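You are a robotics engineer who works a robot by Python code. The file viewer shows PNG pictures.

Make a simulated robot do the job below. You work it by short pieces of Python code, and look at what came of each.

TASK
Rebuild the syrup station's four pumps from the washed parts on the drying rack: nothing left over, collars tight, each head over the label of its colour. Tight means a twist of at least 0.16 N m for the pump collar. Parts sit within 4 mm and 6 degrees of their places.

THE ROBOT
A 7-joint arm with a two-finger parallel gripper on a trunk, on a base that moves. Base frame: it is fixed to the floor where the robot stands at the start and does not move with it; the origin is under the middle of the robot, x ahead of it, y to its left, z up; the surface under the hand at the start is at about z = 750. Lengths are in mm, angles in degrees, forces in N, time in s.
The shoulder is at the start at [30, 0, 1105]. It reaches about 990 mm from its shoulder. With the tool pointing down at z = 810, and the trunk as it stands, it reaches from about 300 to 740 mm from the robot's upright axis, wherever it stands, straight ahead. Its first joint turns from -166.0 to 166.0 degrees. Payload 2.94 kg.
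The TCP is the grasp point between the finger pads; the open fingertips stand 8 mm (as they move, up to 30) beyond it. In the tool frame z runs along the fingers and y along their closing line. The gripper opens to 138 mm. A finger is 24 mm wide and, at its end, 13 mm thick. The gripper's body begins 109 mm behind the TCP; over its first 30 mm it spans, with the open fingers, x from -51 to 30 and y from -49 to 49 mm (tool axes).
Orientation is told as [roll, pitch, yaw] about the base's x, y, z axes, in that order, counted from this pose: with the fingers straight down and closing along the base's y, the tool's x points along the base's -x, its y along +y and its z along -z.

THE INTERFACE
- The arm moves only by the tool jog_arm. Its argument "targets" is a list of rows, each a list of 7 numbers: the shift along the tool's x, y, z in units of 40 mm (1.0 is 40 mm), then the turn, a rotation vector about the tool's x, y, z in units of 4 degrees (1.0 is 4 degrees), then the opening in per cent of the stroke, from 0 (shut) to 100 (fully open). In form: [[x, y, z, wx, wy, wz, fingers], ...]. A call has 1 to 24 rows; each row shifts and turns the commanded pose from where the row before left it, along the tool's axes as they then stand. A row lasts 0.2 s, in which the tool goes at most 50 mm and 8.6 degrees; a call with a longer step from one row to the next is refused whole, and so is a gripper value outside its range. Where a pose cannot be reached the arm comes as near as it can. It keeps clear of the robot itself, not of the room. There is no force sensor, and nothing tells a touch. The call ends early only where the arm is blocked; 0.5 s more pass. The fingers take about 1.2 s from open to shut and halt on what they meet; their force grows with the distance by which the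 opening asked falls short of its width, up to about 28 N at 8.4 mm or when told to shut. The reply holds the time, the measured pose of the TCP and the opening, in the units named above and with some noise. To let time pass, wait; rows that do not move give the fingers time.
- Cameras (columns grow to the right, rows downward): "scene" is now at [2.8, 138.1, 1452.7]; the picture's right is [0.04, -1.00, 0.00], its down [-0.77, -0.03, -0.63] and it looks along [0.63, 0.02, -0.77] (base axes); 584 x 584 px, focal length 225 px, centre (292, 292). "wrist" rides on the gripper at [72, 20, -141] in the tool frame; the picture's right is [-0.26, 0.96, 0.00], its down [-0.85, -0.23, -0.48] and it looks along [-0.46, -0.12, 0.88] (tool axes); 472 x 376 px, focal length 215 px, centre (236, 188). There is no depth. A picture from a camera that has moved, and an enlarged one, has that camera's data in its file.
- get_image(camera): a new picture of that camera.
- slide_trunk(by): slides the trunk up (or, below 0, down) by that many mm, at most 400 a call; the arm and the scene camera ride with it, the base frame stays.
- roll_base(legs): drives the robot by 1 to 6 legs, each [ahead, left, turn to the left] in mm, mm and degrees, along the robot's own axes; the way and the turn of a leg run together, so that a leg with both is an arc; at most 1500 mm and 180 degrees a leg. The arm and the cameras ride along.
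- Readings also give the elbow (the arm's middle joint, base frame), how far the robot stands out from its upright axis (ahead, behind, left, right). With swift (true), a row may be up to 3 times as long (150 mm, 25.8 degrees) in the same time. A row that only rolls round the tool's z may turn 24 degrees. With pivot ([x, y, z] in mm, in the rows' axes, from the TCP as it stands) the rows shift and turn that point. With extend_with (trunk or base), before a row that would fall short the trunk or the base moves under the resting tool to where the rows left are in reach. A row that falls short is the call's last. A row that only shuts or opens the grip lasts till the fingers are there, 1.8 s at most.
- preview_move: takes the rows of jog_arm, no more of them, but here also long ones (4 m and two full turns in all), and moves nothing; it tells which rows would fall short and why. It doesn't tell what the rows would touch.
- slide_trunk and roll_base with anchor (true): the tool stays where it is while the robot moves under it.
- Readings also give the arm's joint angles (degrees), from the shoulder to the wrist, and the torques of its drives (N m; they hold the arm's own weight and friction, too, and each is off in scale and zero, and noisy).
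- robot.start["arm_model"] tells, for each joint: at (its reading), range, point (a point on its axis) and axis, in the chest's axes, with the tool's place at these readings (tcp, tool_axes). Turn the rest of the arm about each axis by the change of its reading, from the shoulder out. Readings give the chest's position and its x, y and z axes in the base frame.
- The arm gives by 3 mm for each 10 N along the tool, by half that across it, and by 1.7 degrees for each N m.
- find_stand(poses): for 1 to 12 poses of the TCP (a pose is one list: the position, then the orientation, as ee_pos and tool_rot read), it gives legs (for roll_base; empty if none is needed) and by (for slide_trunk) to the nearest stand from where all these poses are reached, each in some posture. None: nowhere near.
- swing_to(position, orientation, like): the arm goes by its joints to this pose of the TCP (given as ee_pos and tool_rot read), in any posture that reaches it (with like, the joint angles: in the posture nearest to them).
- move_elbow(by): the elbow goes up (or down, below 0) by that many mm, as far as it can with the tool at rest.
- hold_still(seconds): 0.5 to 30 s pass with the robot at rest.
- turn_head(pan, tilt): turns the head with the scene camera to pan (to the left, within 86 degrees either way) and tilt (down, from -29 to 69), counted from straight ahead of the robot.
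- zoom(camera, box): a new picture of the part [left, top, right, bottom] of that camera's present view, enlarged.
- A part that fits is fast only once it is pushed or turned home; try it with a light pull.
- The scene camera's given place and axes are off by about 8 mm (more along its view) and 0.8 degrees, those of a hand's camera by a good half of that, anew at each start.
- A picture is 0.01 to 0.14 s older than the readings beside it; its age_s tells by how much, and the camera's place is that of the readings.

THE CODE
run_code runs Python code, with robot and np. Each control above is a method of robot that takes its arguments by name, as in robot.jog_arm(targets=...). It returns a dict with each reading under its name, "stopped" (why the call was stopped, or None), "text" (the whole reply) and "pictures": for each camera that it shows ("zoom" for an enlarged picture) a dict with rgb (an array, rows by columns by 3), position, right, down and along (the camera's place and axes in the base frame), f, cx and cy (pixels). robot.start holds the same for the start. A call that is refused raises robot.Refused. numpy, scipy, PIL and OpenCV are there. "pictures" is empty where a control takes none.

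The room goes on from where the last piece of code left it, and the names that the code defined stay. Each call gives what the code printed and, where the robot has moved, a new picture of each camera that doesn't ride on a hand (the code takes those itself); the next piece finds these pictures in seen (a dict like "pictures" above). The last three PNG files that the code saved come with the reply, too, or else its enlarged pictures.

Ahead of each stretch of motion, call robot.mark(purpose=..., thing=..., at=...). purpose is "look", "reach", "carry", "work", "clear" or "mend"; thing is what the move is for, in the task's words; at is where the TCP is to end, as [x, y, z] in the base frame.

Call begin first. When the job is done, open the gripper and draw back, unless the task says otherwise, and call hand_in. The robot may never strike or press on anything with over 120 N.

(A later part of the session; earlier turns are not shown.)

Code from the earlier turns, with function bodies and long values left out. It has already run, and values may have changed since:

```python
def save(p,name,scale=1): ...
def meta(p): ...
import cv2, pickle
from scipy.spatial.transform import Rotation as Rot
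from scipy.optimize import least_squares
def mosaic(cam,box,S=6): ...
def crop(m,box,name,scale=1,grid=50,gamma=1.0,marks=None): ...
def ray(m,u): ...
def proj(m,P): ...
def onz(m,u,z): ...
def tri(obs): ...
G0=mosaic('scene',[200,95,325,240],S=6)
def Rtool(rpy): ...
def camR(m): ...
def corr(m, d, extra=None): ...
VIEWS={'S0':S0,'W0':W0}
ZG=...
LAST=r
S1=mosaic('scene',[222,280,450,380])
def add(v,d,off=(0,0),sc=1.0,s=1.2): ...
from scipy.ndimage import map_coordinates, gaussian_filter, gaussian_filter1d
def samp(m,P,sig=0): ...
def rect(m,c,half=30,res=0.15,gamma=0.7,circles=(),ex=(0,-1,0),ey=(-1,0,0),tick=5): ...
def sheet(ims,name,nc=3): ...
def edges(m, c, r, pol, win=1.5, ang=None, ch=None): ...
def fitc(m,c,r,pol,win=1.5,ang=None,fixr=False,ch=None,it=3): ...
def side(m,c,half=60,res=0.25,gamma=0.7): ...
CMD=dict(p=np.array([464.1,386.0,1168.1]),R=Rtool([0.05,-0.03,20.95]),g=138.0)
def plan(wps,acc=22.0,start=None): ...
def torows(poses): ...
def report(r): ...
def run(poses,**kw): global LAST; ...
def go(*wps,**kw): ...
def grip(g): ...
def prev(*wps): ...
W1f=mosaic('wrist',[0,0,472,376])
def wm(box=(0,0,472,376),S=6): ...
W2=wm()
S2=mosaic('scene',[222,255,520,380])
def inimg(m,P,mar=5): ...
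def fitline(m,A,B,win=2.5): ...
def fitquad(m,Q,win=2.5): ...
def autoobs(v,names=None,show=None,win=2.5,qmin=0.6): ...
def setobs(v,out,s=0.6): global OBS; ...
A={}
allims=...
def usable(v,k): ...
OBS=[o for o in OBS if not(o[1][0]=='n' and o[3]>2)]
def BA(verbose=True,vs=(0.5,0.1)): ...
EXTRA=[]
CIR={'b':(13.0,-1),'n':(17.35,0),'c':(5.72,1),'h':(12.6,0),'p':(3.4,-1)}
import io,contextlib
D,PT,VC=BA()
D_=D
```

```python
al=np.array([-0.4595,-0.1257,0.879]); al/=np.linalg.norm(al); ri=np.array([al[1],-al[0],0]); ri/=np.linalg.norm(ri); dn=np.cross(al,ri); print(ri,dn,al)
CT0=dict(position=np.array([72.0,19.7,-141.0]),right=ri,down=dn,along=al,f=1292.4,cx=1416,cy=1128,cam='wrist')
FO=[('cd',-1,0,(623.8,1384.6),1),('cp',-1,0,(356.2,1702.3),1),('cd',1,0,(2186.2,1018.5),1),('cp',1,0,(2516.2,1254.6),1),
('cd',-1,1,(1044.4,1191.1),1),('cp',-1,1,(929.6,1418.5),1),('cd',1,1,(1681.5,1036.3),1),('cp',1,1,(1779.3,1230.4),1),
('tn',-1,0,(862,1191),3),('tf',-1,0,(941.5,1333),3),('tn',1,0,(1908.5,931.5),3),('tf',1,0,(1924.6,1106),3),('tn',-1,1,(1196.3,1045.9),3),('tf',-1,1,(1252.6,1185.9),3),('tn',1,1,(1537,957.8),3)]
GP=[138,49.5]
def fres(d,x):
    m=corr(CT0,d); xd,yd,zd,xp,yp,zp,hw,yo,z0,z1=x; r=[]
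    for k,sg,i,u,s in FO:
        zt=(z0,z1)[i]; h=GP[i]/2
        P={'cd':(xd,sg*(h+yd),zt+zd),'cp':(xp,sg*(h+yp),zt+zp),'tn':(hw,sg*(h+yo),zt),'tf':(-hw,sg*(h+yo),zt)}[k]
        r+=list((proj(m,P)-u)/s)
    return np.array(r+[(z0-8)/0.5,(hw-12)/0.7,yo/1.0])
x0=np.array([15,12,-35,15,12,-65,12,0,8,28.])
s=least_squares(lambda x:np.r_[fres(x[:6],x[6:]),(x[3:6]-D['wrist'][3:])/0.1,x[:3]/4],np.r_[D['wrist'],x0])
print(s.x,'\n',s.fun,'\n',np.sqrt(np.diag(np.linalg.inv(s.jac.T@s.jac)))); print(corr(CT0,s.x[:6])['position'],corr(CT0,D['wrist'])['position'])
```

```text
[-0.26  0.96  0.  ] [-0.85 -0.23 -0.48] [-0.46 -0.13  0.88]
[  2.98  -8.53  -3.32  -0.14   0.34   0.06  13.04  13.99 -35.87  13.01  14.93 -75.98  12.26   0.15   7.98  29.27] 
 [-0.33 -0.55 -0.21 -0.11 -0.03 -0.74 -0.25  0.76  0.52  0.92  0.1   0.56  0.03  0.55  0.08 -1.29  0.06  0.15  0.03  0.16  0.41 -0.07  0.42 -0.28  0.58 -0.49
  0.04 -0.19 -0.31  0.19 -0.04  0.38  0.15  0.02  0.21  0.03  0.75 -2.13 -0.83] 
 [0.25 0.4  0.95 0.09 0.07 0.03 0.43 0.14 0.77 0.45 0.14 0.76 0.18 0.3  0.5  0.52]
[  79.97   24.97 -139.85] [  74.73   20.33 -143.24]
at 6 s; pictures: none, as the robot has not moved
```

```python
FX=s.x[6:].copy(); DW=s.x[:6].copy()
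def ex1(D_): 
    return fres(D_['wrist'],FX)*0.7
EXTRA=[ex1]; D_={'scene':D['scene'],'wrist':DW}
D,PT,VC=BA(); D_=D
for k in ['b1','b2','b3','b4','nY','nG','nR','nP','rackFR','c4','p1']: print(k,PT[k])
def ztip(g): return 29.27 if g<100 else 8
def fingerpts(ee,Rt,g):
    h=g/2; zt=ztip(g); o=[]
    for sg in(-1,1):
        o+=[(13,sg*(h+14),zt-35.9),(13,sg*(h+14.9),zt-76),(12.2,sg*h,zt),(-12.2,sg*h,zt)]
    return ee+np.array(o)@Rt.T
def toolpose(m):
    # tool pose that goes with a corrected wrist view
    ct=corr(CT0,D['wrist']); Rt=camR(m)@camR(ct).T; return m['position']-Rt@ct['position'],Rt
ee,Rt=toolpose(VC['W2']); print(ee,W2['ee'],CMD['p'],np.degrees(Rot.from_matrix(Rt@CMD['R'].T).as_rotvec()))
crop(S2,[950,100,1450,700],'a.png',2.2,gamma=0.6,marks=[proj(VC['S2'],fingerpts(ee,Rt,49.5))])
ee0,Rt0=toolpose(VC['W0']); g0=dict(VC['S0']); g0.update(rgb=G0['rgb'],cx=G0['cx'],cy=G0['cy'])
crop(G0,[0,400,750,870],'b.png',2,gamma=0.6,marks=[proj(g0,fingerpts(ee0,Rt0,138))])
```

```text
{'scene': array([-3.79,  3.13, 15.81, -0.22,  0.33, -0.48]), 'wrist': array([ 2.98, -8.49, -3.32, -0.12,  0.34,  0.06])} [0.91 0.04 0.03] 0.4094181349360202 
 sd [0.74 0.71 0.69 0.08 0.07 0.06 0.2  0.16 0.08 0.07 0.07 0.04 0.48 0.57 0.06]
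S0 [-0.01 -0.09 -0.03 -0.02  0.01 -0.02]
W0 [ 0.05  0.38 -0.37  0.   -0.06  0.02]
S1 [-0.04  0.05  0.04  0.01 -0.    0.01]
W1 [ 0.12 -0.41  0.51  0.01  0.01 -0.03]
S2 [ 0.01  0.05 -0.03  0.    0.    0.01]
W2 [-0.02 -0.02 -0.04 -0.04  0.03  0.02]
b1 [480.43  10.9  910.21]
b2 [510.96 -62.91 910.24]
b3 [ 541.51 -136.73  910.23]
b4 [ 572.08 -210.58  910.23]
nY [431.4  449.74 915.06]
nG [467.68 361.01 915.05]
nR [503.98 272.24 915.05]
nP [540.28 183.49 915.05]
rackFR [ 866.16 -139.99  754.18]
c4 [617.44 -61.48 785.37]
p1 [538.16  35.05 823.84]
[492.44  -2.45 986.83] [490.5  -2.7 985.9] [491.  -2. 985.] [-0.02 -0.21  0.08]
at 6 s; pictures: a.png, b.png
```

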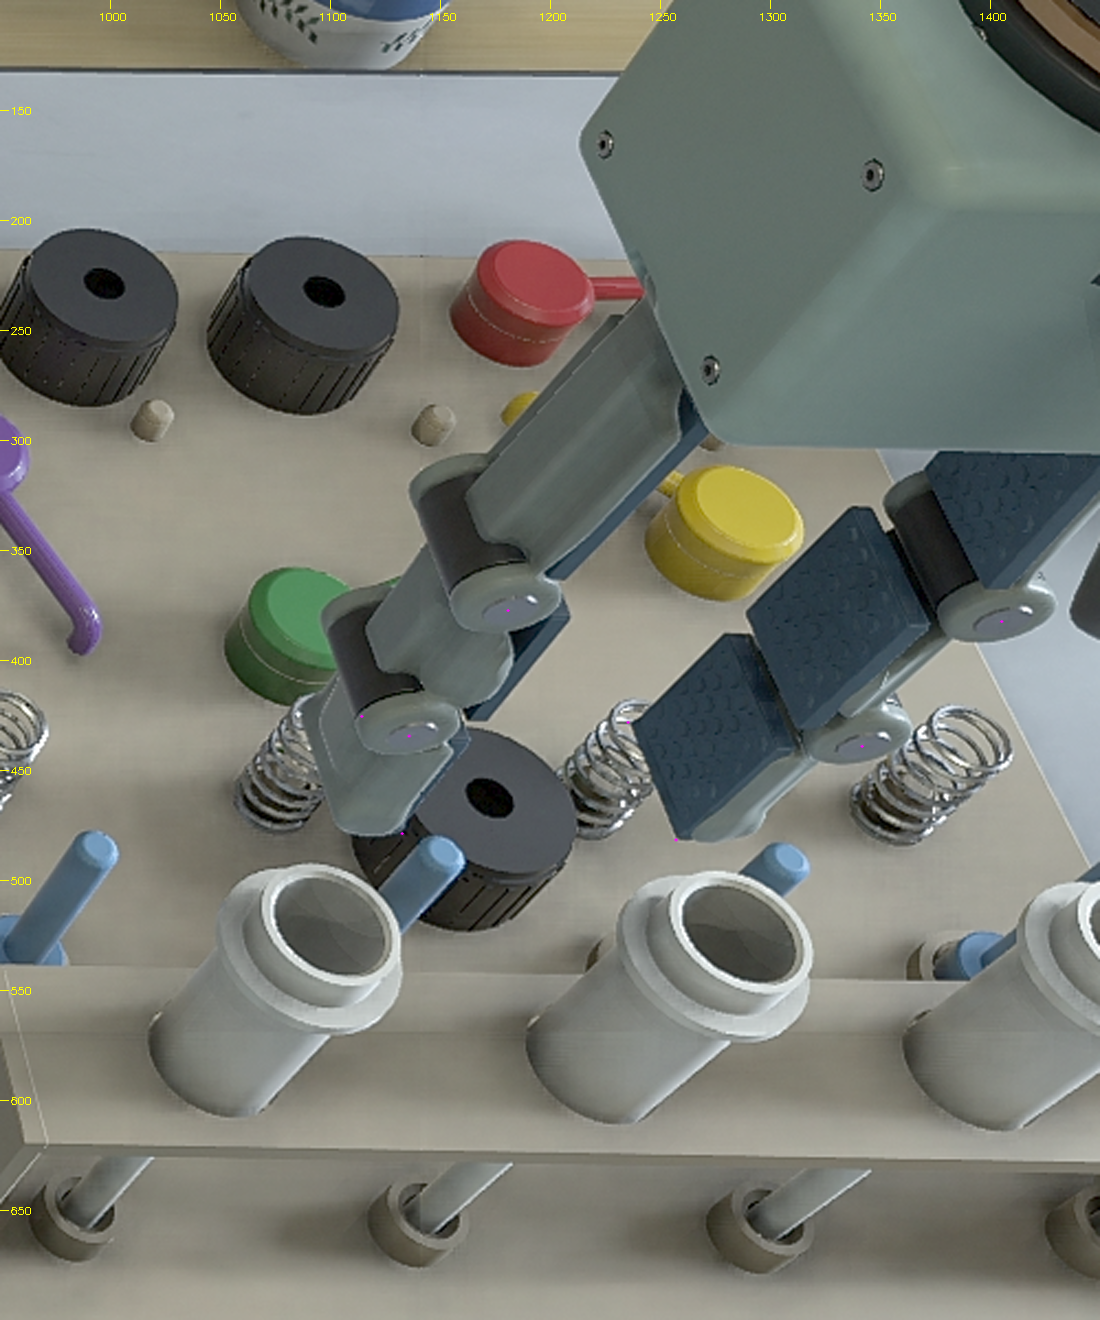

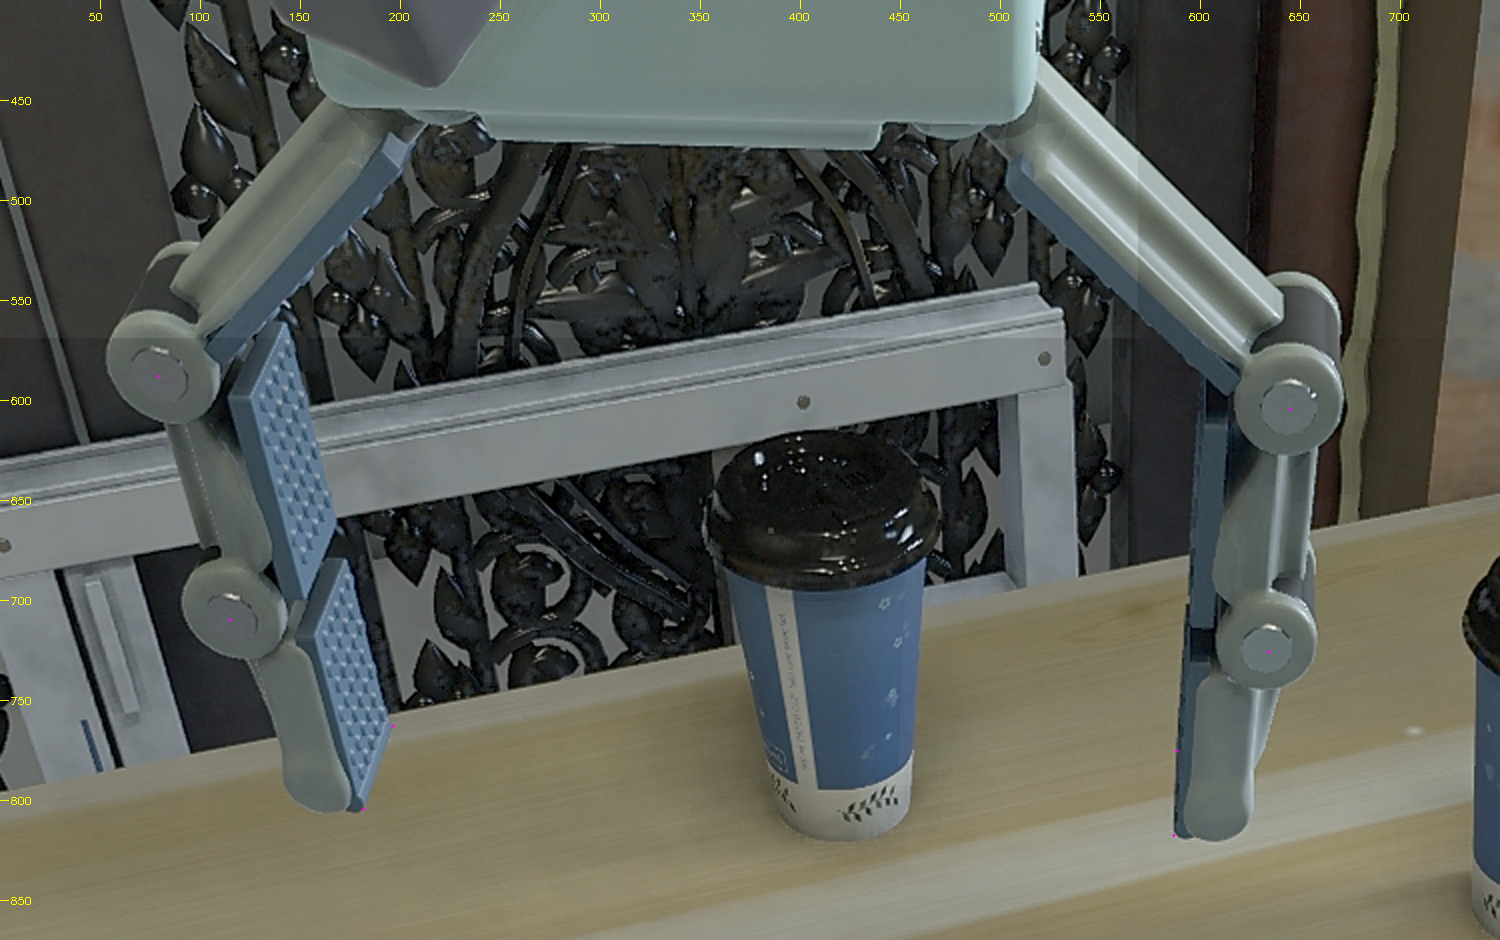

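```python
def ztip(g): return -121+np.sqrt(75**2-(g/2+14.9-30.8)**2)+75.8
print([round(ztip(g),1) for g in (138,49.5,26,20,10,45,30)])
def arc(m,c,half=80):
    d=m['position']-c; a=np.degrees(np.arctan2(d[1],d[0])); return a+np.arange(-half,half+.1,2.)
ims=[]
for v,k in [('W2','b1'),('W2','b3'),('S2','b1'),('S2','b2'),('W1','b1')]:
    m=VC[v]
    ims.append(side(m,PT[k]-[0,0,20],40,0.16))
    for dz in (11,12,13):
        c,rr,q=fitc(m,PT[k]-[0,0,dz],17.3,0,win=1.0,ang=arc(m,PT[k],120)); print(v,k,dz,c-PT[k],round(rr,2),q)
sheet(ims,'a.png')
sheet([rect(VC[v],PT['b1']-[0,0,12],25,0.1,circles=[(PT['b1'],17.4),(PT['b1'],13)]) for v in('W2','S2','W1')],'b.png')
```

```text
[np.float64(7.8), np.float64(29.3), np.float64(29.7), np.float64(29.6), np.float64(29.0), np.float64(29.5), np.float64(29.8)]
W2 b1 11 [  0.3    0.09 -11.  ] 17.25 0.768595041322314
W2 b1 12 [  0.62   0.18 -12.  ] 17.32 0.768595041322314
W2 b1 13 [  0.94   0.26 -13.  ] 17.4 0.768595041322314
W2 b3 11 [  0.63  -0.57 -11.  ] 17.25 0.9669421487603306
W2 b3 12 [  1.21  -1.13 -12.  ] 17.33 0.9586776859504132
W2 b3 13 [  1.8   -1.69 -13.  ] 17.4 0.9752066115702479
S2 b1 11 [  0.7   -0.31 -11.  ] 17.22 0.8429752066115702
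S2 b1 12 [  1.38  -0.63 -12.  ] 17.25 0.8347107438016529
S2 b1 13 [  0.54  -0.17 -13.  ] 17.54 0.7024793388429752
S2 b2 11 [  0.67  -0.42 -11.  ] 17.24 0.8512396694214877
S2 b2 12 [ -0.41   0.19 -12.  ] 17.39 0.7768595041322314
S2 b2 13 [  0.3   -0.25 -13.  ] 17.42 0.7603305785123967
W1 b1 11 [  0.27  -0.91 -11.  ] 17.19 1.0
W1 b1 12 [ -0.1    0.42 -12.  ] 17.34 0.5289256198347108
W1 b1 13 [  0.18  -0.52 -13.  ] 17.4 0.45454545454545453
at 6 s; pictures: a.png, b.png
```

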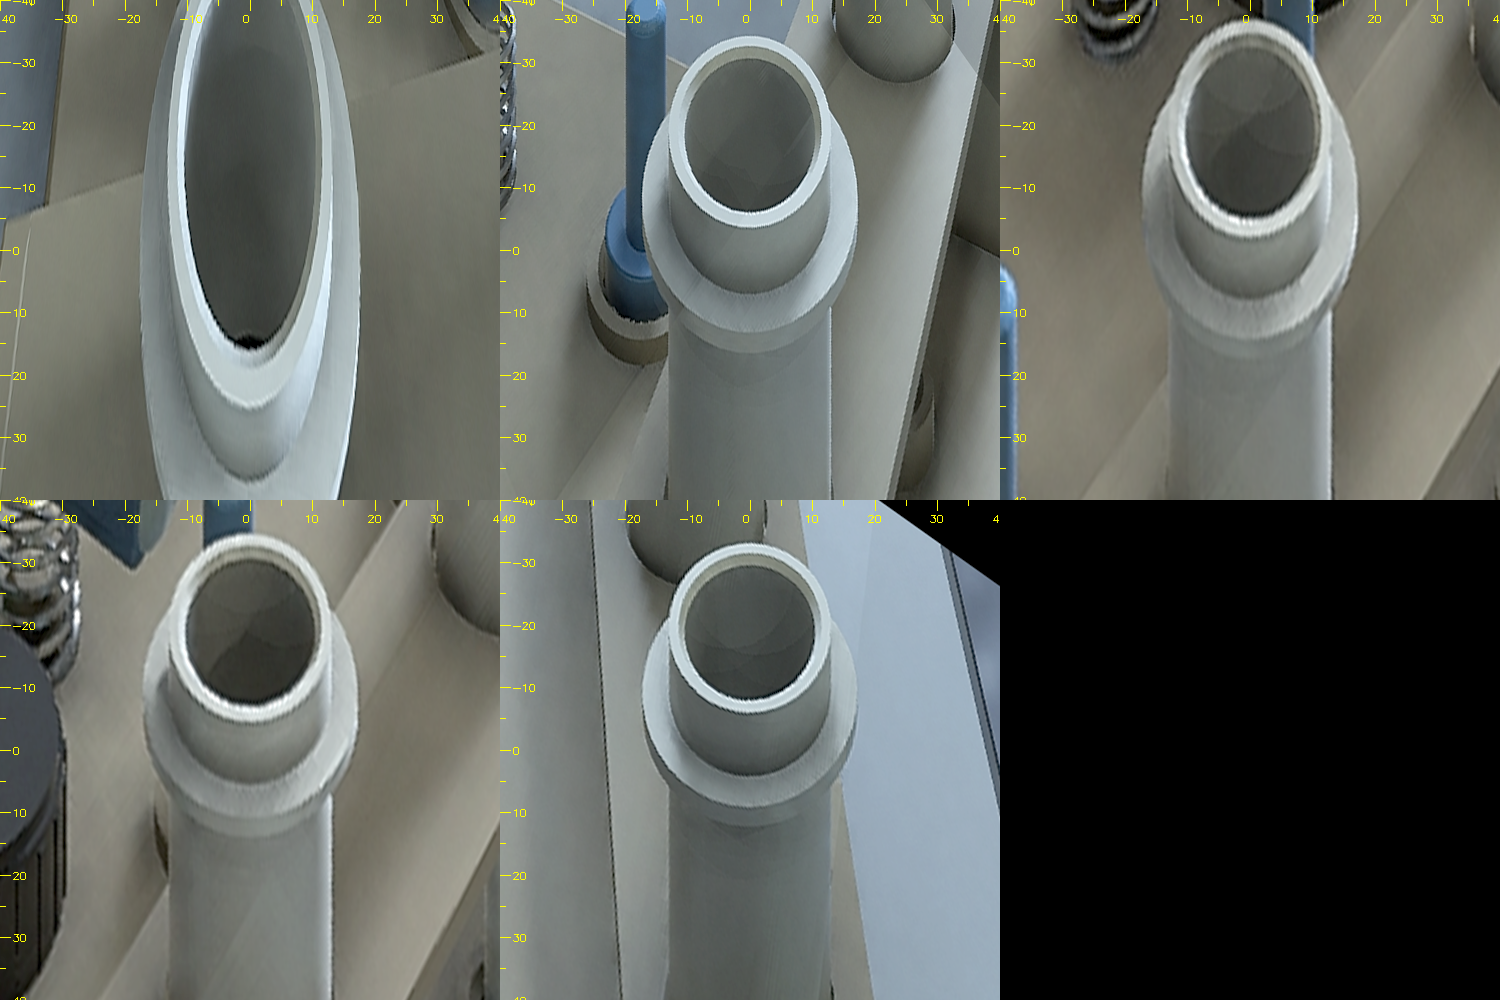

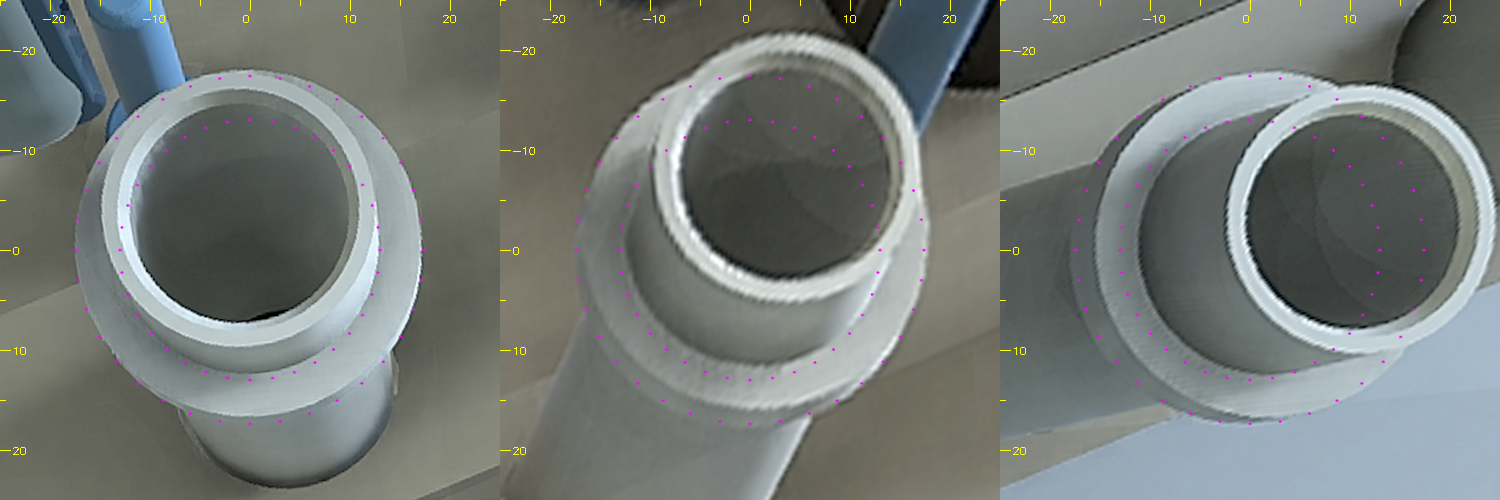

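```python
CT=corr(CT0,D['wrist'])
OFF=np.array([1.0,-0.2,1.3])   # vision minus commanded
LM=['L1','M1','R1','G1','nY','nG','nR','nP','c1','c2','c3','c4','b1','b2','b3','b4']
def fromtool(m,p,R):
    o=dict(m); Rc=R@camR(CT); o.update(position=p+R@CT['position'],right=Rc[:,0],down=Rc[:,1],along=Rc[:,2]); return o
def locate(m,lm=None,verbose=True):
    """wrist view -> corrected view, with the tool pose found from landmarks"""
    m0=corr(m,D['wrist']); p1,R1=toolpose(m0)
    p0=(p1+m['ee']+2*(m['cmd']+OFF))/4
    Rm=m['cmdR']; rv=(Rot.from_matrix(R1@Rm.T).as_rotvec()+Rot.from_matrix(m['Rt']@Rm.T).as_rotvec())/2.5
    Rp=Rot.from_rotvec(rv).as_matrix()@Rm
    x=np.zeros(6)
    def mk(x): return fromtool(m,p0+x[:3],Rot.from_rotvec(np.radians(x[3:])).as_matrix()@Rp)
    for it in range(2):
        VC['_']=mk(x)
        with contextlib.redirect_stdout(io.StringIO()):
            out,_=autoobs('_',lm or LM,win=2.0 if it==0 else 1.0,qmin=0.68)
        ks=list(out)
        if not ks: break
        P=np.array([PT[k] for k in ks]); U=np.array([out[k] for k in ks])
        s=least_squares(lambda x:np.r_[((proj(mk(x),P)-U)/0.7).ravel(),x/np.array([.7,.7,.7,.12,.12,.12])],x,loss='soft_l1',f_scale=1.5); x=s.x
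    o=mk(x); o['tp'],o['tR']=toolpose(o)
    if verbose: print('locate',[k for k in ks if k[0] not in 'LMRG' or k[1]=='1'],'rms %.2f'%(np.sqrt(np.mean((s.fun[:-6]*0.7)**2)) if ks else -1),'tool',o['tp'],'-cmd',o['tp']-m['cmd'],'rot',np.degrees(Rot.from_matrix(o['tR']@Rm.T).as_rotvec()))
    return o
def intool(m,P): return (np.array(P)-m['tp'])@m['tR']
m=locate(W2)
tgt=PT['b1']+[0,0,-10+1.0+29.7]-(m['tp']-CMD['p']); print(tgt)
robot.mark(purpose='reach',thing='pump barrel',at=[float(a) for a in tgt])
go(dict(p=tgt+[0,0,22],b=15,g=42,v=30),dict(p=tgt,v=14))
W3=wm(); LM.remove('b1'); m=locate(W3)
c,rr,q=fitc(m,PT['b1'],13.0,-1); print(c,rr,q,'in tool',intool(m,c))
crop(W3,[900,700,2100,1600],'a.png',1.1,gamma=0.8,marks=[proj(m,fingerpts(m['tp'],m['tR'],LAST['finger_gap']))])
```

```text
locate ['G1', 'nP', 'c1', 'c2', 'c3', 'b1', 'b2', 'b3', 'b4'] rms 0.14 tool [492.41  -2.44 986.82] -cmd [ 1.41 -0.44  1.82] rot [-0.03 -0.22  0.08]
[479.03  11.34 929.09]
t 6.8 ee [478.1  10.  928.8] err [-0.93 -1.34 -0.29] rot [-0.1 -0.1 21.9] rerr [-0.06 -0.13 -0.1 ] gap 41.7 
    q [ -5.5   4.7 -35.8 139.7   4.6  36.3 -34.9] tq [-0.68 -9.29 -0.03 -5.42 -0.12  0.04  0.  ] chest [ 159.8   42.1 1104.7] 
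locate ['G1', 'nP', 'c1', 'c2', 'c3', 'b2', 'b3'] rms 0.12 tool [479.9   10.32 928.84] -cmd [ 0.87 -1.02 -0.25] rot [-0.1  -0.16  0.06]
[479.38  11.08 910.21] 13.811026871687382 0.4083333333333333 in tool [ 0.23  0.95 18.63]
at 7 s; pictures: scene, a.png
```

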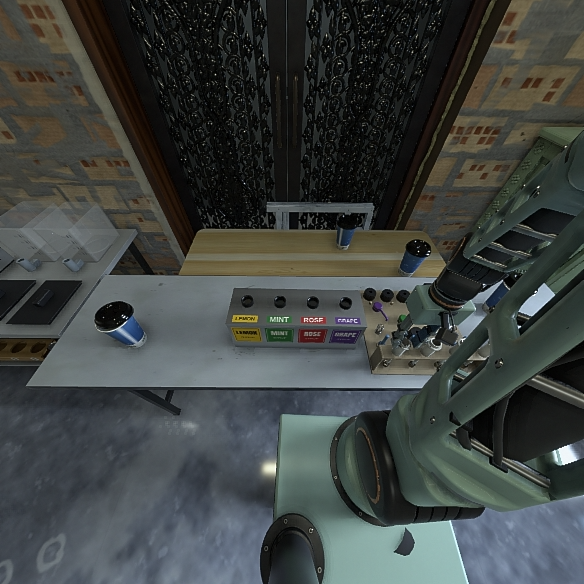

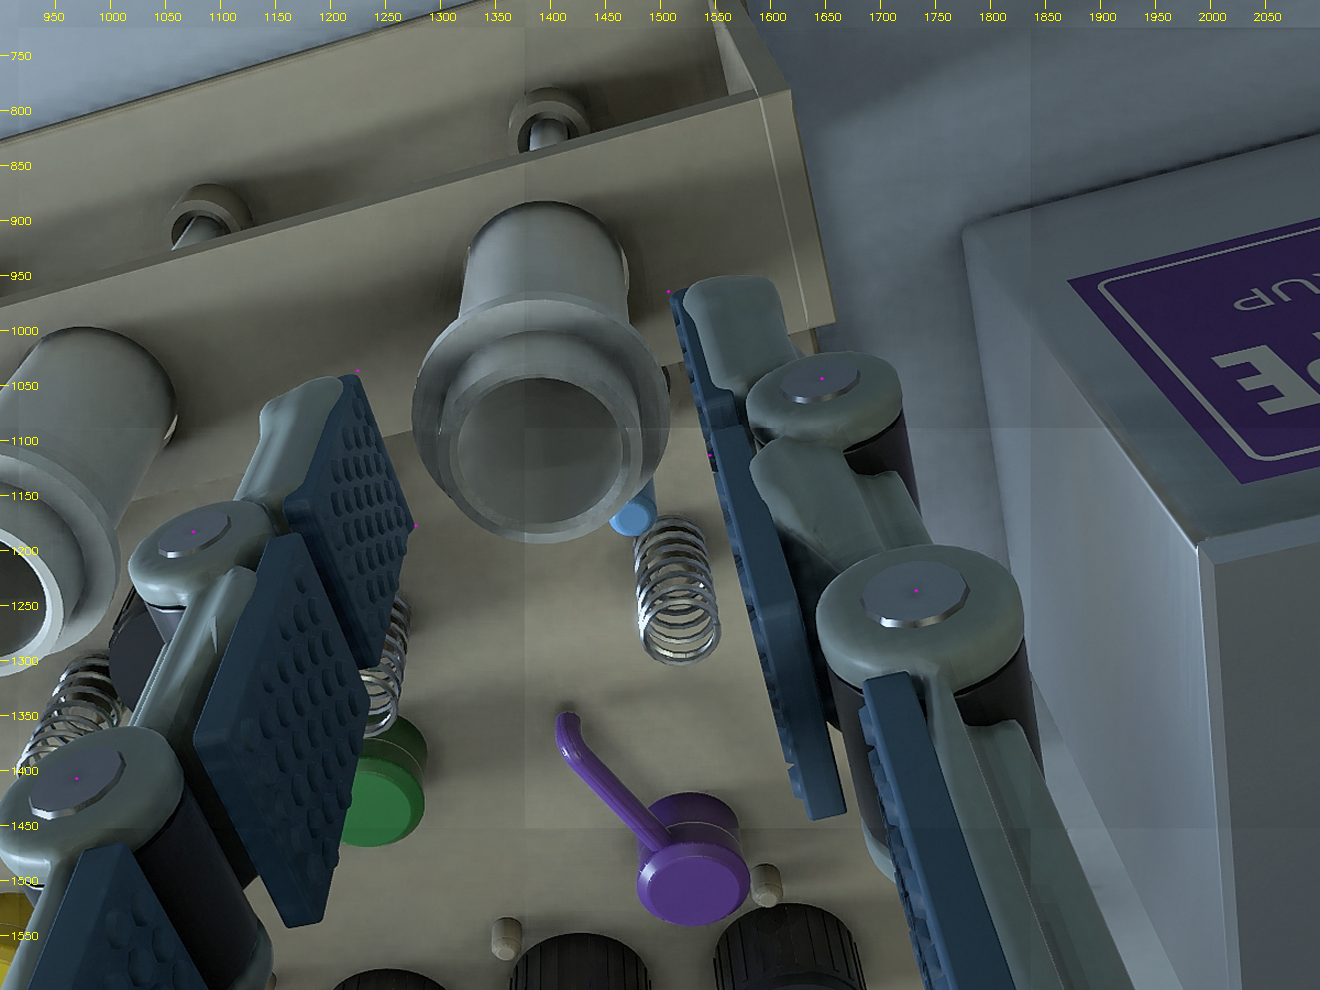

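```python
VIEWS['W3']=W3; VC['W3']=m
with contextlib.redirect_stdout(io.StringIO()): o,_=autoobs('W3',LM,win=1,qmin=0.75)
setobs('W3',o,0.5)
p=CMD['p']+[0.4,0.6,2.3]
run([(p,CMD['R'],38),(p,CMD['R'],36),(p,CMD['R'],16)])
W4=wm(); m=locate(W4)
crop(W4,[1000,800,1900,1400],'a.png',1.5,gamma=0.8,marks=[proj(m,fingerpts(m['tp'],m['tR'],LAST['finger_gap']))])
```

```text
t 8.1 ee [479.6  11.6 932.2] err [ 0.17 -0.34  0.81] rot [-0.2 -0.2 22.1] rerr [-0.11 -0.26  0.1 ] gap 26.1 
    q [ -5.8   4.2 -35.7 139.5   4.   36.9 -33.9] tq [-0.51 -8.9  -0.13 -5.69 -0.06  0.04 -0.08] chest [ 159.7   42.  1104.7] 
locate ['G1', 'nP', 'c1', 'c2', 'c3', 'c4', 'b2', 'b3'] rms 0.16 tool [480.45  11.7  932.19] -cmd [ 1.02 -0.23  0.8 ] rot [-0.11 -0.22  0.07]
at 8 s; pictures: scene, a.png
```

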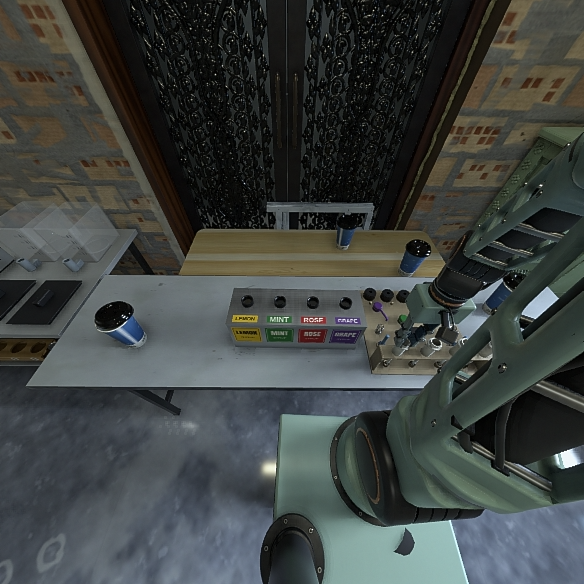

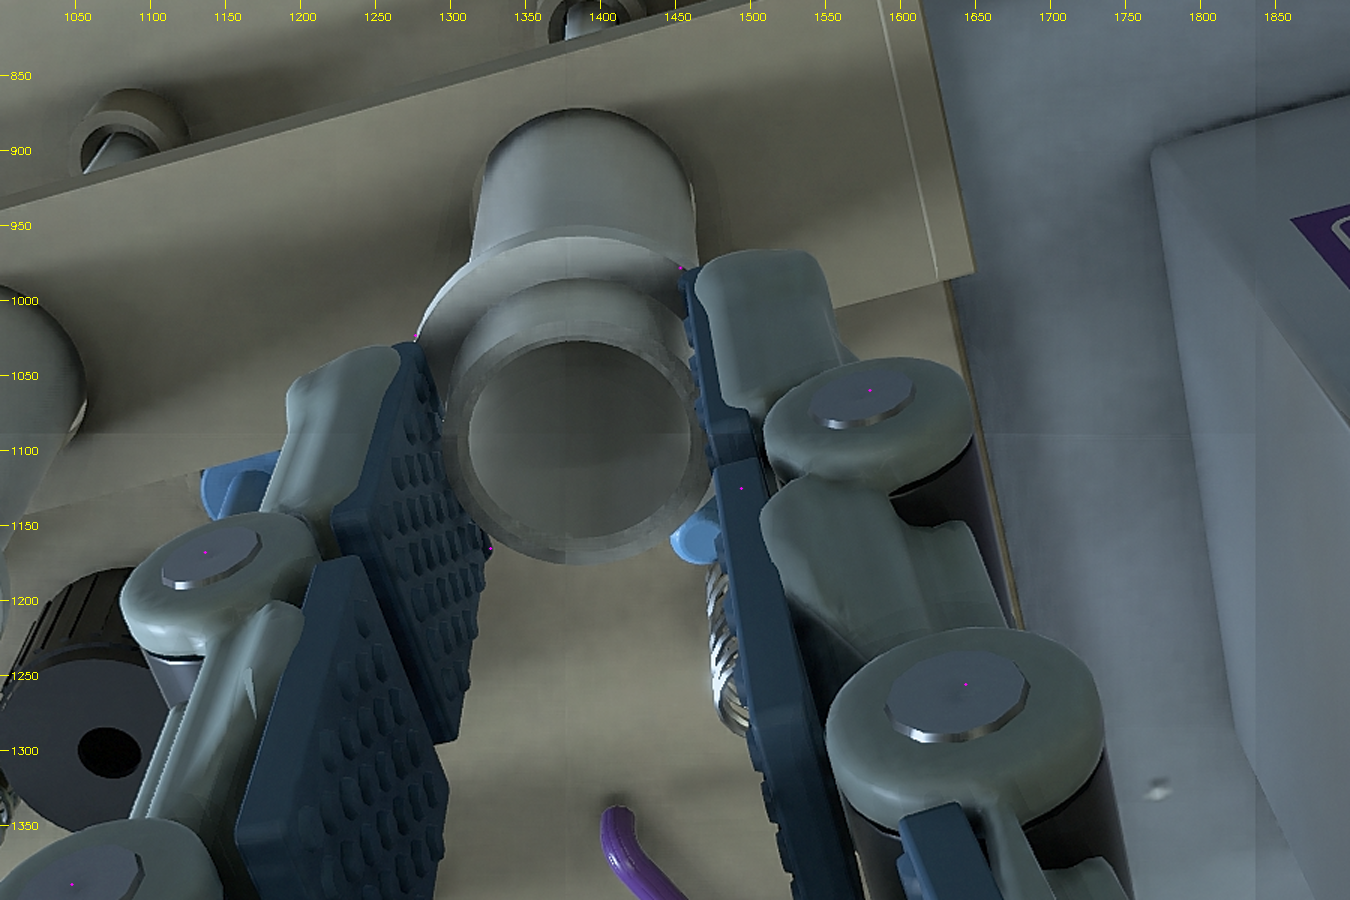

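```python
OFF=np.array([1.0,-0.4,0.6])
p=CMD['p'].copy(); n=PT['nY']-OFF
robot.mark(purpose='carry',thing='pump barrel',at=[n[0],n[1],952])
go(dict(p=p+[0,0,25],v=15),dict(p=[p[0],p[1],1120],b=45,v=40),dict(p=[n[0],n[1],1120],b=12),dict(p=[n[0],n[1],1106],v=15))
W5=wm(); m=locate(W5)
S5=corr(mosaic('scene',[215,130,330,330]),D['scene'])
crop(W5,[1000,450,1900,1400],'a.png',1.3,gamma=0.8)
crop(S5,[0,0,690,1200],'b.png',1.1,gamma=0.8)
```

```text
t 13.6 ee [ 429.5  450.4 1105.6] err [-0.9   0.26 -0.4 ] rot [-0.2  0.  21.9] rerr [-0.19 -0.07 -0.1 ] gap 26.1 
    q [ -92.1   56.6 -101.6   92.8   55.6   97.9   -7.7] tq [ -0.68 -16.25  -7.22  -4.14  -0.05   0.05  -0.13] chest [ 159.7   42.  1104.5] 
locate ['L1', 'M1', 'R1', 'G1', 'nY', 'nG', 'nR', 'nP', 'c1', 'c2', 'c3', 'c4'] rms 0.11 tool [ 428.91  450.21 1105.41] -cmd [-1.48  0.06 -0.59] rot [-0.08 -0.16  0.06]
at 14 s; pictures: scene, a.png, b.png
```

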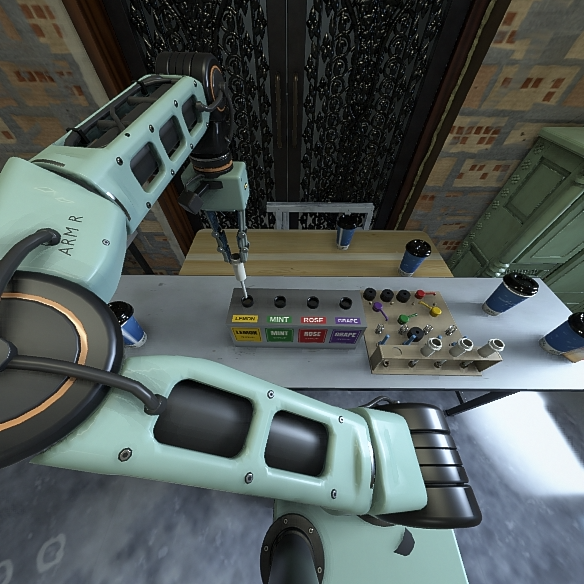

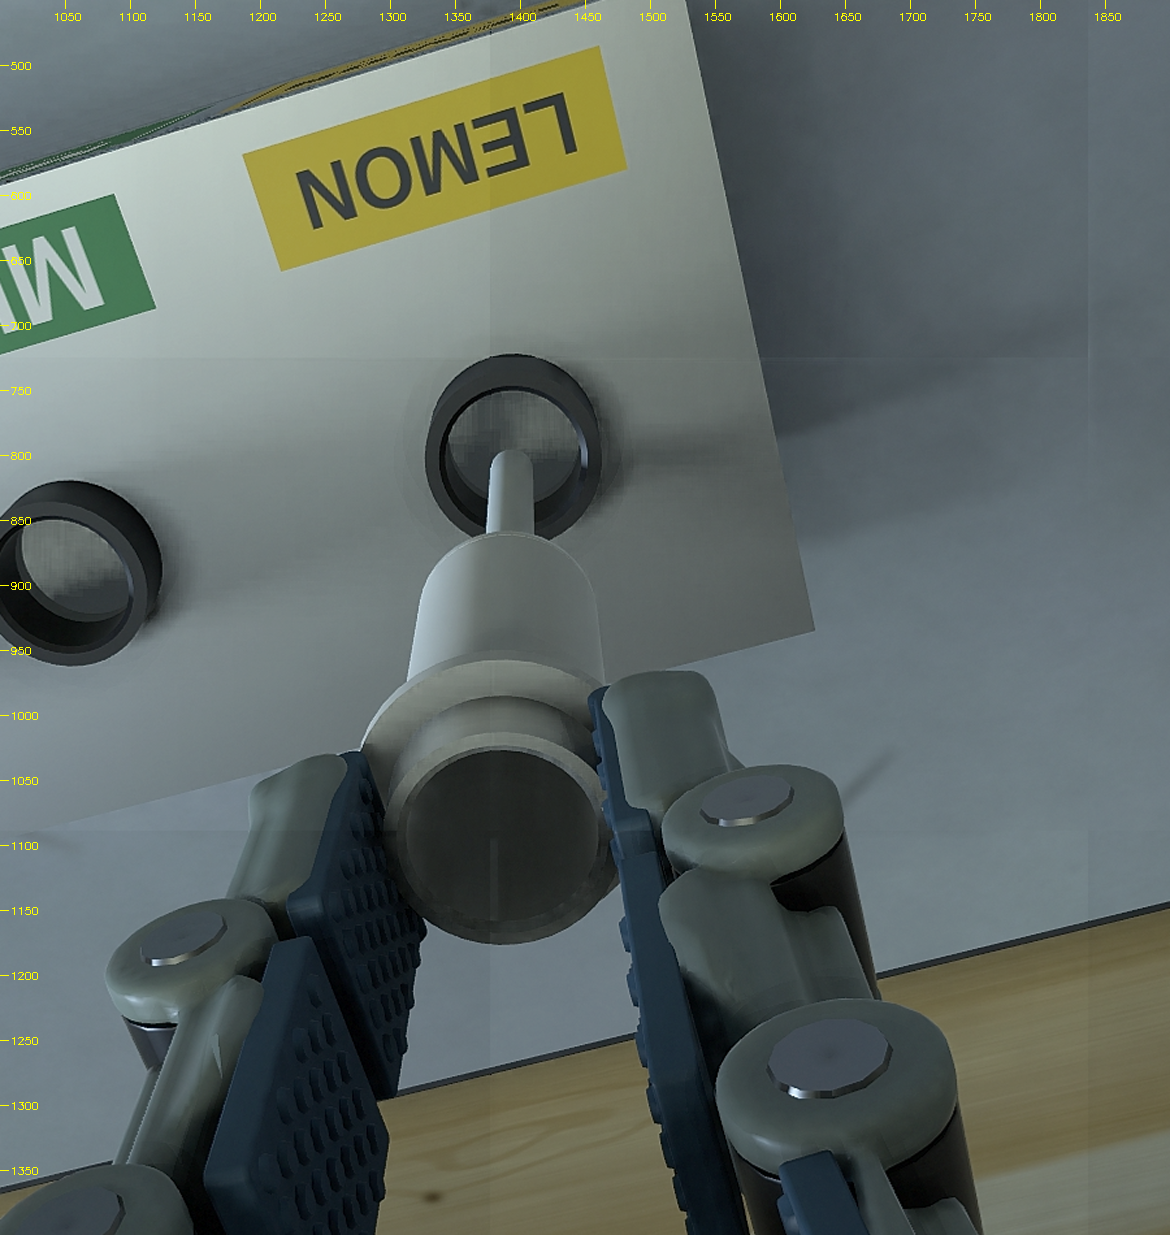

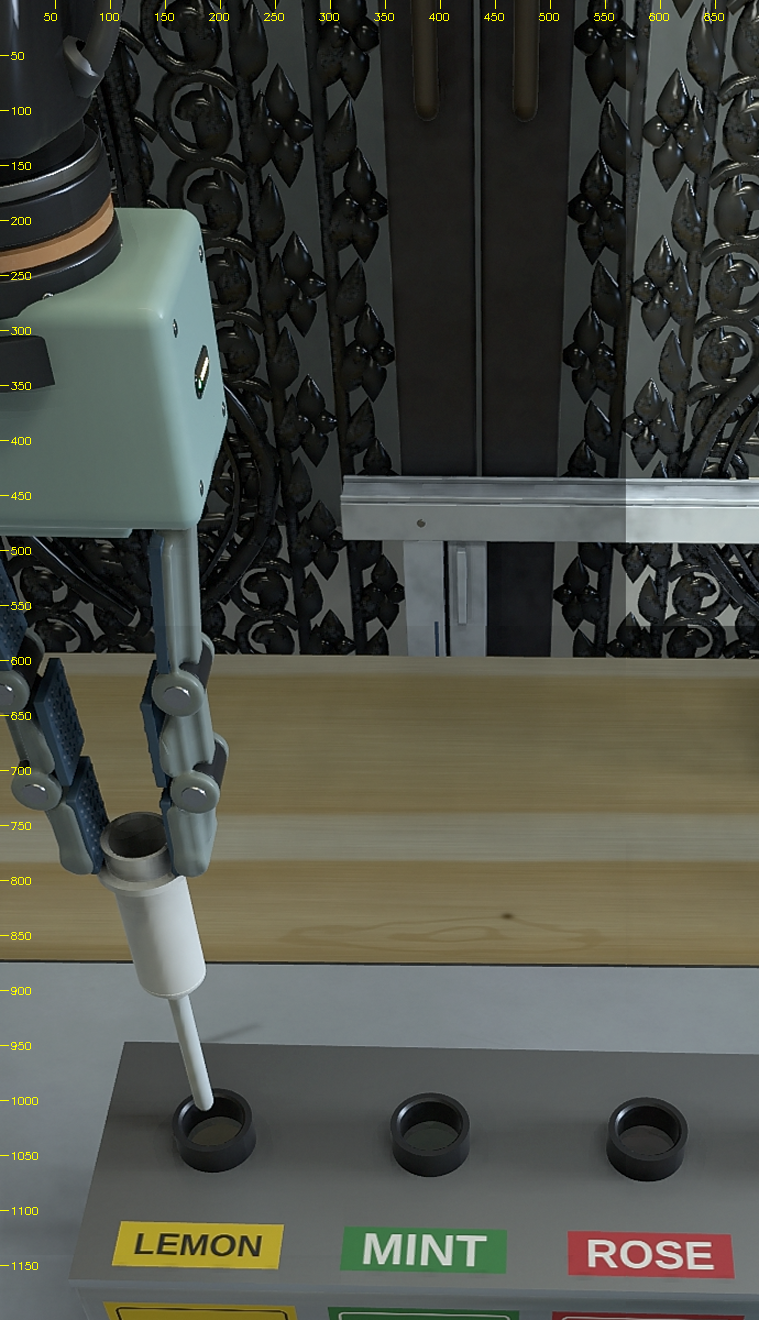

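```python
print(LAST['elbow'])
VIEWS['W5']=W5; VC['W5']=m
with contextlib.redirect_stdout(io.StringIO()): o,_=autoobs('W5',LM,win=1,qmin=0.75)
setobs('W5',o,0.5)
SREF=VC['S2']
def sm(box,lm=('L1','M1','R1','G1','nY','nG','nR','nP'),verbose=False):
    """scene mosaic in the fitted frame; the head stands still, the chest's small sway comes from the landmarks"""
    m=mosaic('scene',box)
    base=dict(m); base.update({k:SREF[k].copy() for k in('position','right','down','along')})
    dz=m['position'][2]-S2['position'][2]
    if abs(dz)>1.5: base['position'][2]+=dz
    x=np.zeros(6)
    for it in range(2):
        VC['_']=corr(base,np.zeros(6),x)
        with contextlib.redirect_stdout(io.StringIO()): out,_=autoobs('_',[k for k in lm if k in LM],win=1.5 if it==0 else 1.0,qmin=0.75)
        ks=list(out)
        if not ks: break
        P=np.array([PT[k] for k in ks]); U=np.array([out[k] for k in ks])
        x=least_squares(lambda x:np.r_[((proj(corr(base,np.zeros(6),x),P)-U)/0.5).ravel(),x/np.array([.3,.3,.7,.03,.03,.03])],x,loss='soft_l1').x
    if verbose: print('scene',x,len(ks))
    return corr(base,np.zeros(6),x)
S5=sm([205,220,370,330],verbose=True)
top=m['tp']+m['tR']@[0,0,22]
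sheet([side(S5,top-[0,0,85],100,0.2)],'a.png')
ims=[]
for dz,r_ in[(0,13),(10,17.2),(72,13),(156,3.9)]:
    c=m['tp']+m['tR']@[0,0,22+dz]; ims.append(rect(m,c,20,0.08,circles=[(c,r_)]))
for dz,r_ in[(0,13),(10,17.2),(72,13),(156,3.9)]:
    c=m['tp']+m['tR']@[0,0,22+dz]; ims.append(rect(S5,c,20,0.08,circles=[(c,r_)]))
sheet(ims,'b.png',4)
```

```text
[103.5, 338.7, 1310.8]
scene [ 0.06  0.02 -0.26  0.   -0.   -0.  ] 20
at 14 s; pictures: a.png, b.png
```

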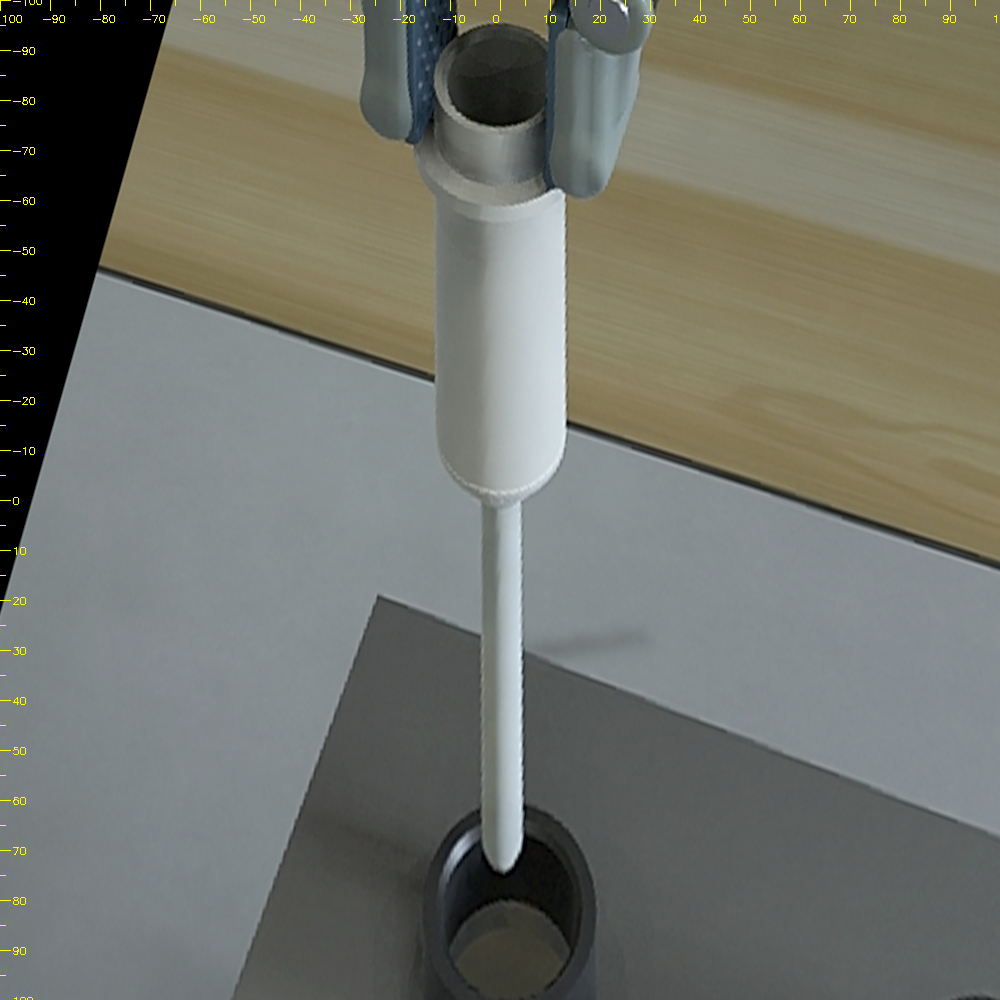

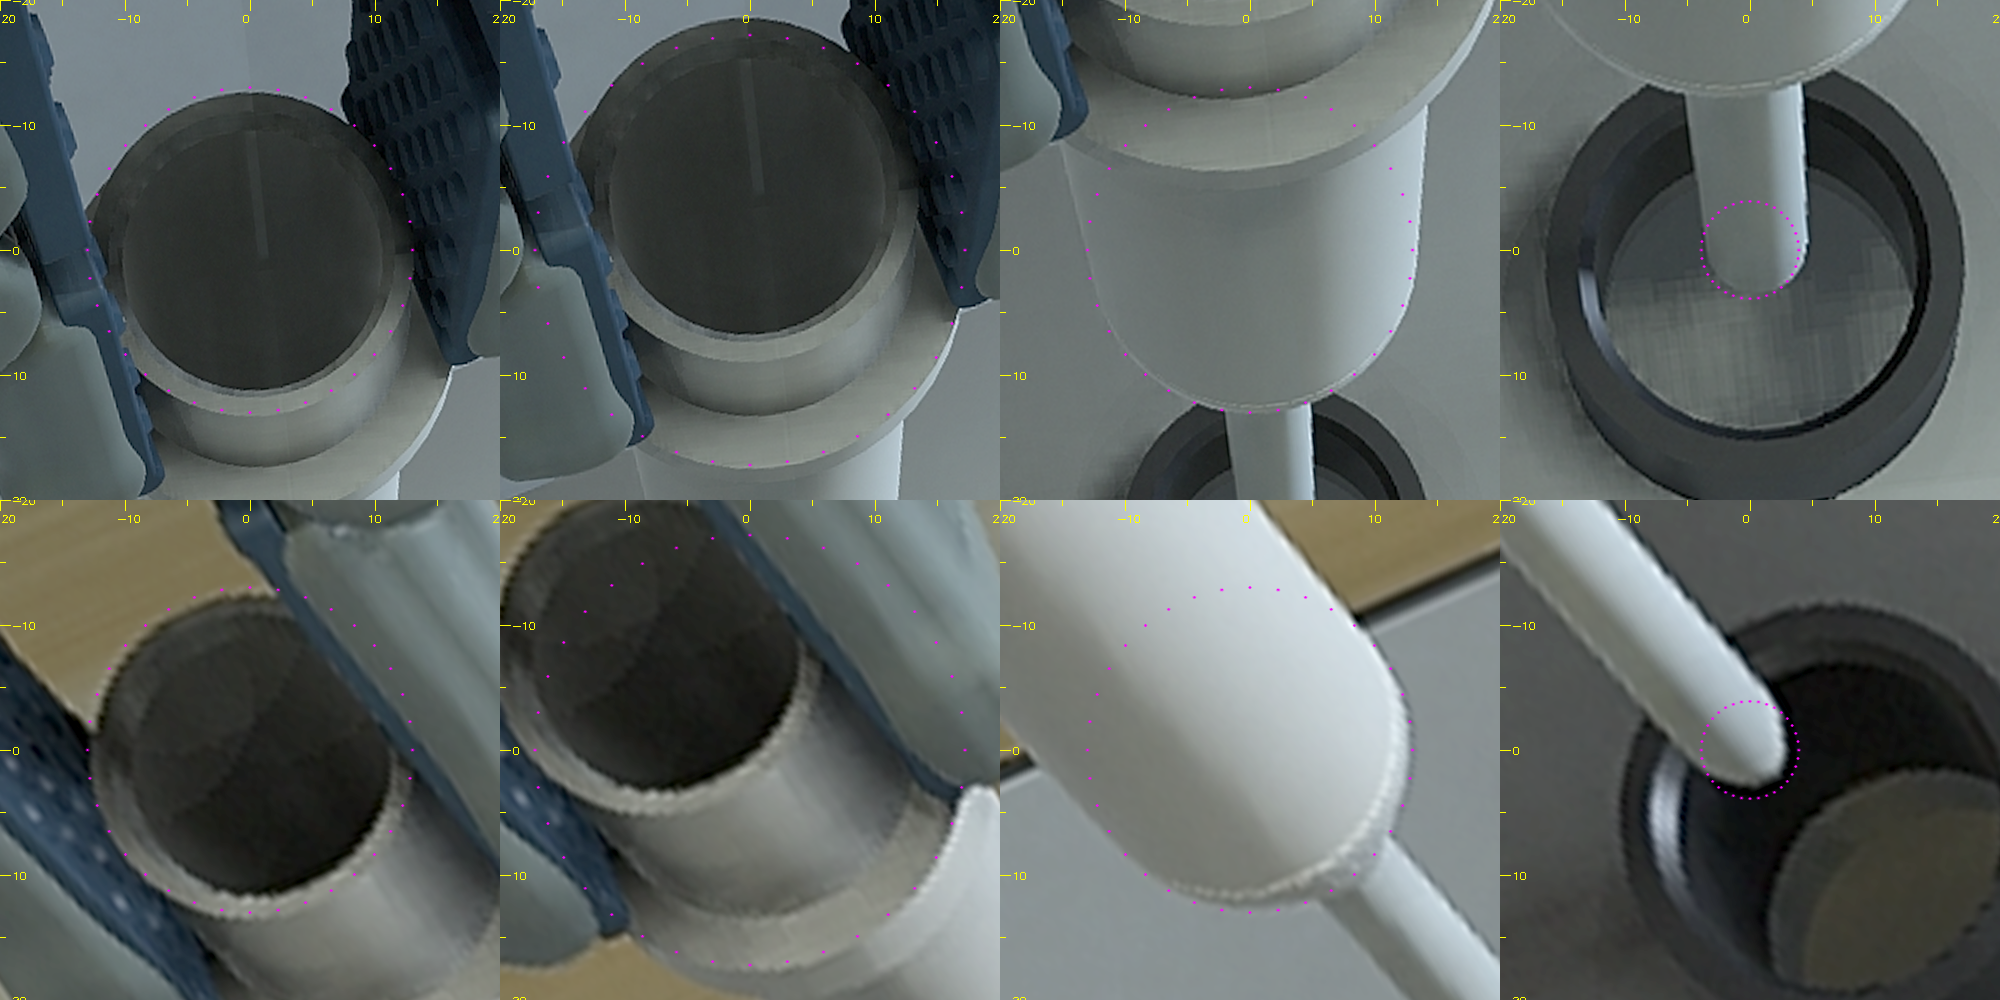

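```python
def shift_to(m,Pheld,Ptarget):
    return CMD['p']+(np.array(Ptarget)-np.array(Pheld))
bot=m['tp']+m['tR']@[0.1,-0.3,22+73]
t=shift_to(m,bot,PT['nY']+[0,0,8]); print(t)
go(dict(p=[t[0],t[1],CMD['p'][2]-15],b=10,v=20),dict(p=t,v=28))
W6=wm([100,60,400,260]); m=locate(W6,['L1','M1','R1','nG','nR'])
bot=m['tp']+m['tR']@[0.1,-0.3,22+73]; print(bot,bot-PT['nY'])
sheet([rect(m,PT['nY'],25,0.08,circles=[(PT['nY'],17.4)]),rect(m,bot+[0,0,1],25,0.08,circles=[(PT['nY'],13),])],'a.png')
```

```text
[ 432.6   450.14 1018.65]
t 15.1 ee [ 433.5  449.3 1018.4] err [ 0.9  -0.84 -0.25] rot [-0.2 -0.1 22. ] rerr [-0.15 -0.17 -0.  ] gap 26.1 
    q [-92.3  62.  -95.7 101.4  61.3  89.5 -11.4] tq [ -1.01 -17.79  -7.85  -4.02  -0.07   0.05   0.02] chest [ 160.    41.4 1104.4] 
locate ['L1', 'M1', 'nG'] rms 0.12 tool [ 433.21  449.37 1018.51] -cmd [ 0.61 -0.77 -0.14] rot [-0.1  -0.09  0.09]
[433.38 448.89 923.51] [ 1.99 -0.86  8.45]
at 15 s; pictures: scene, a.png
```

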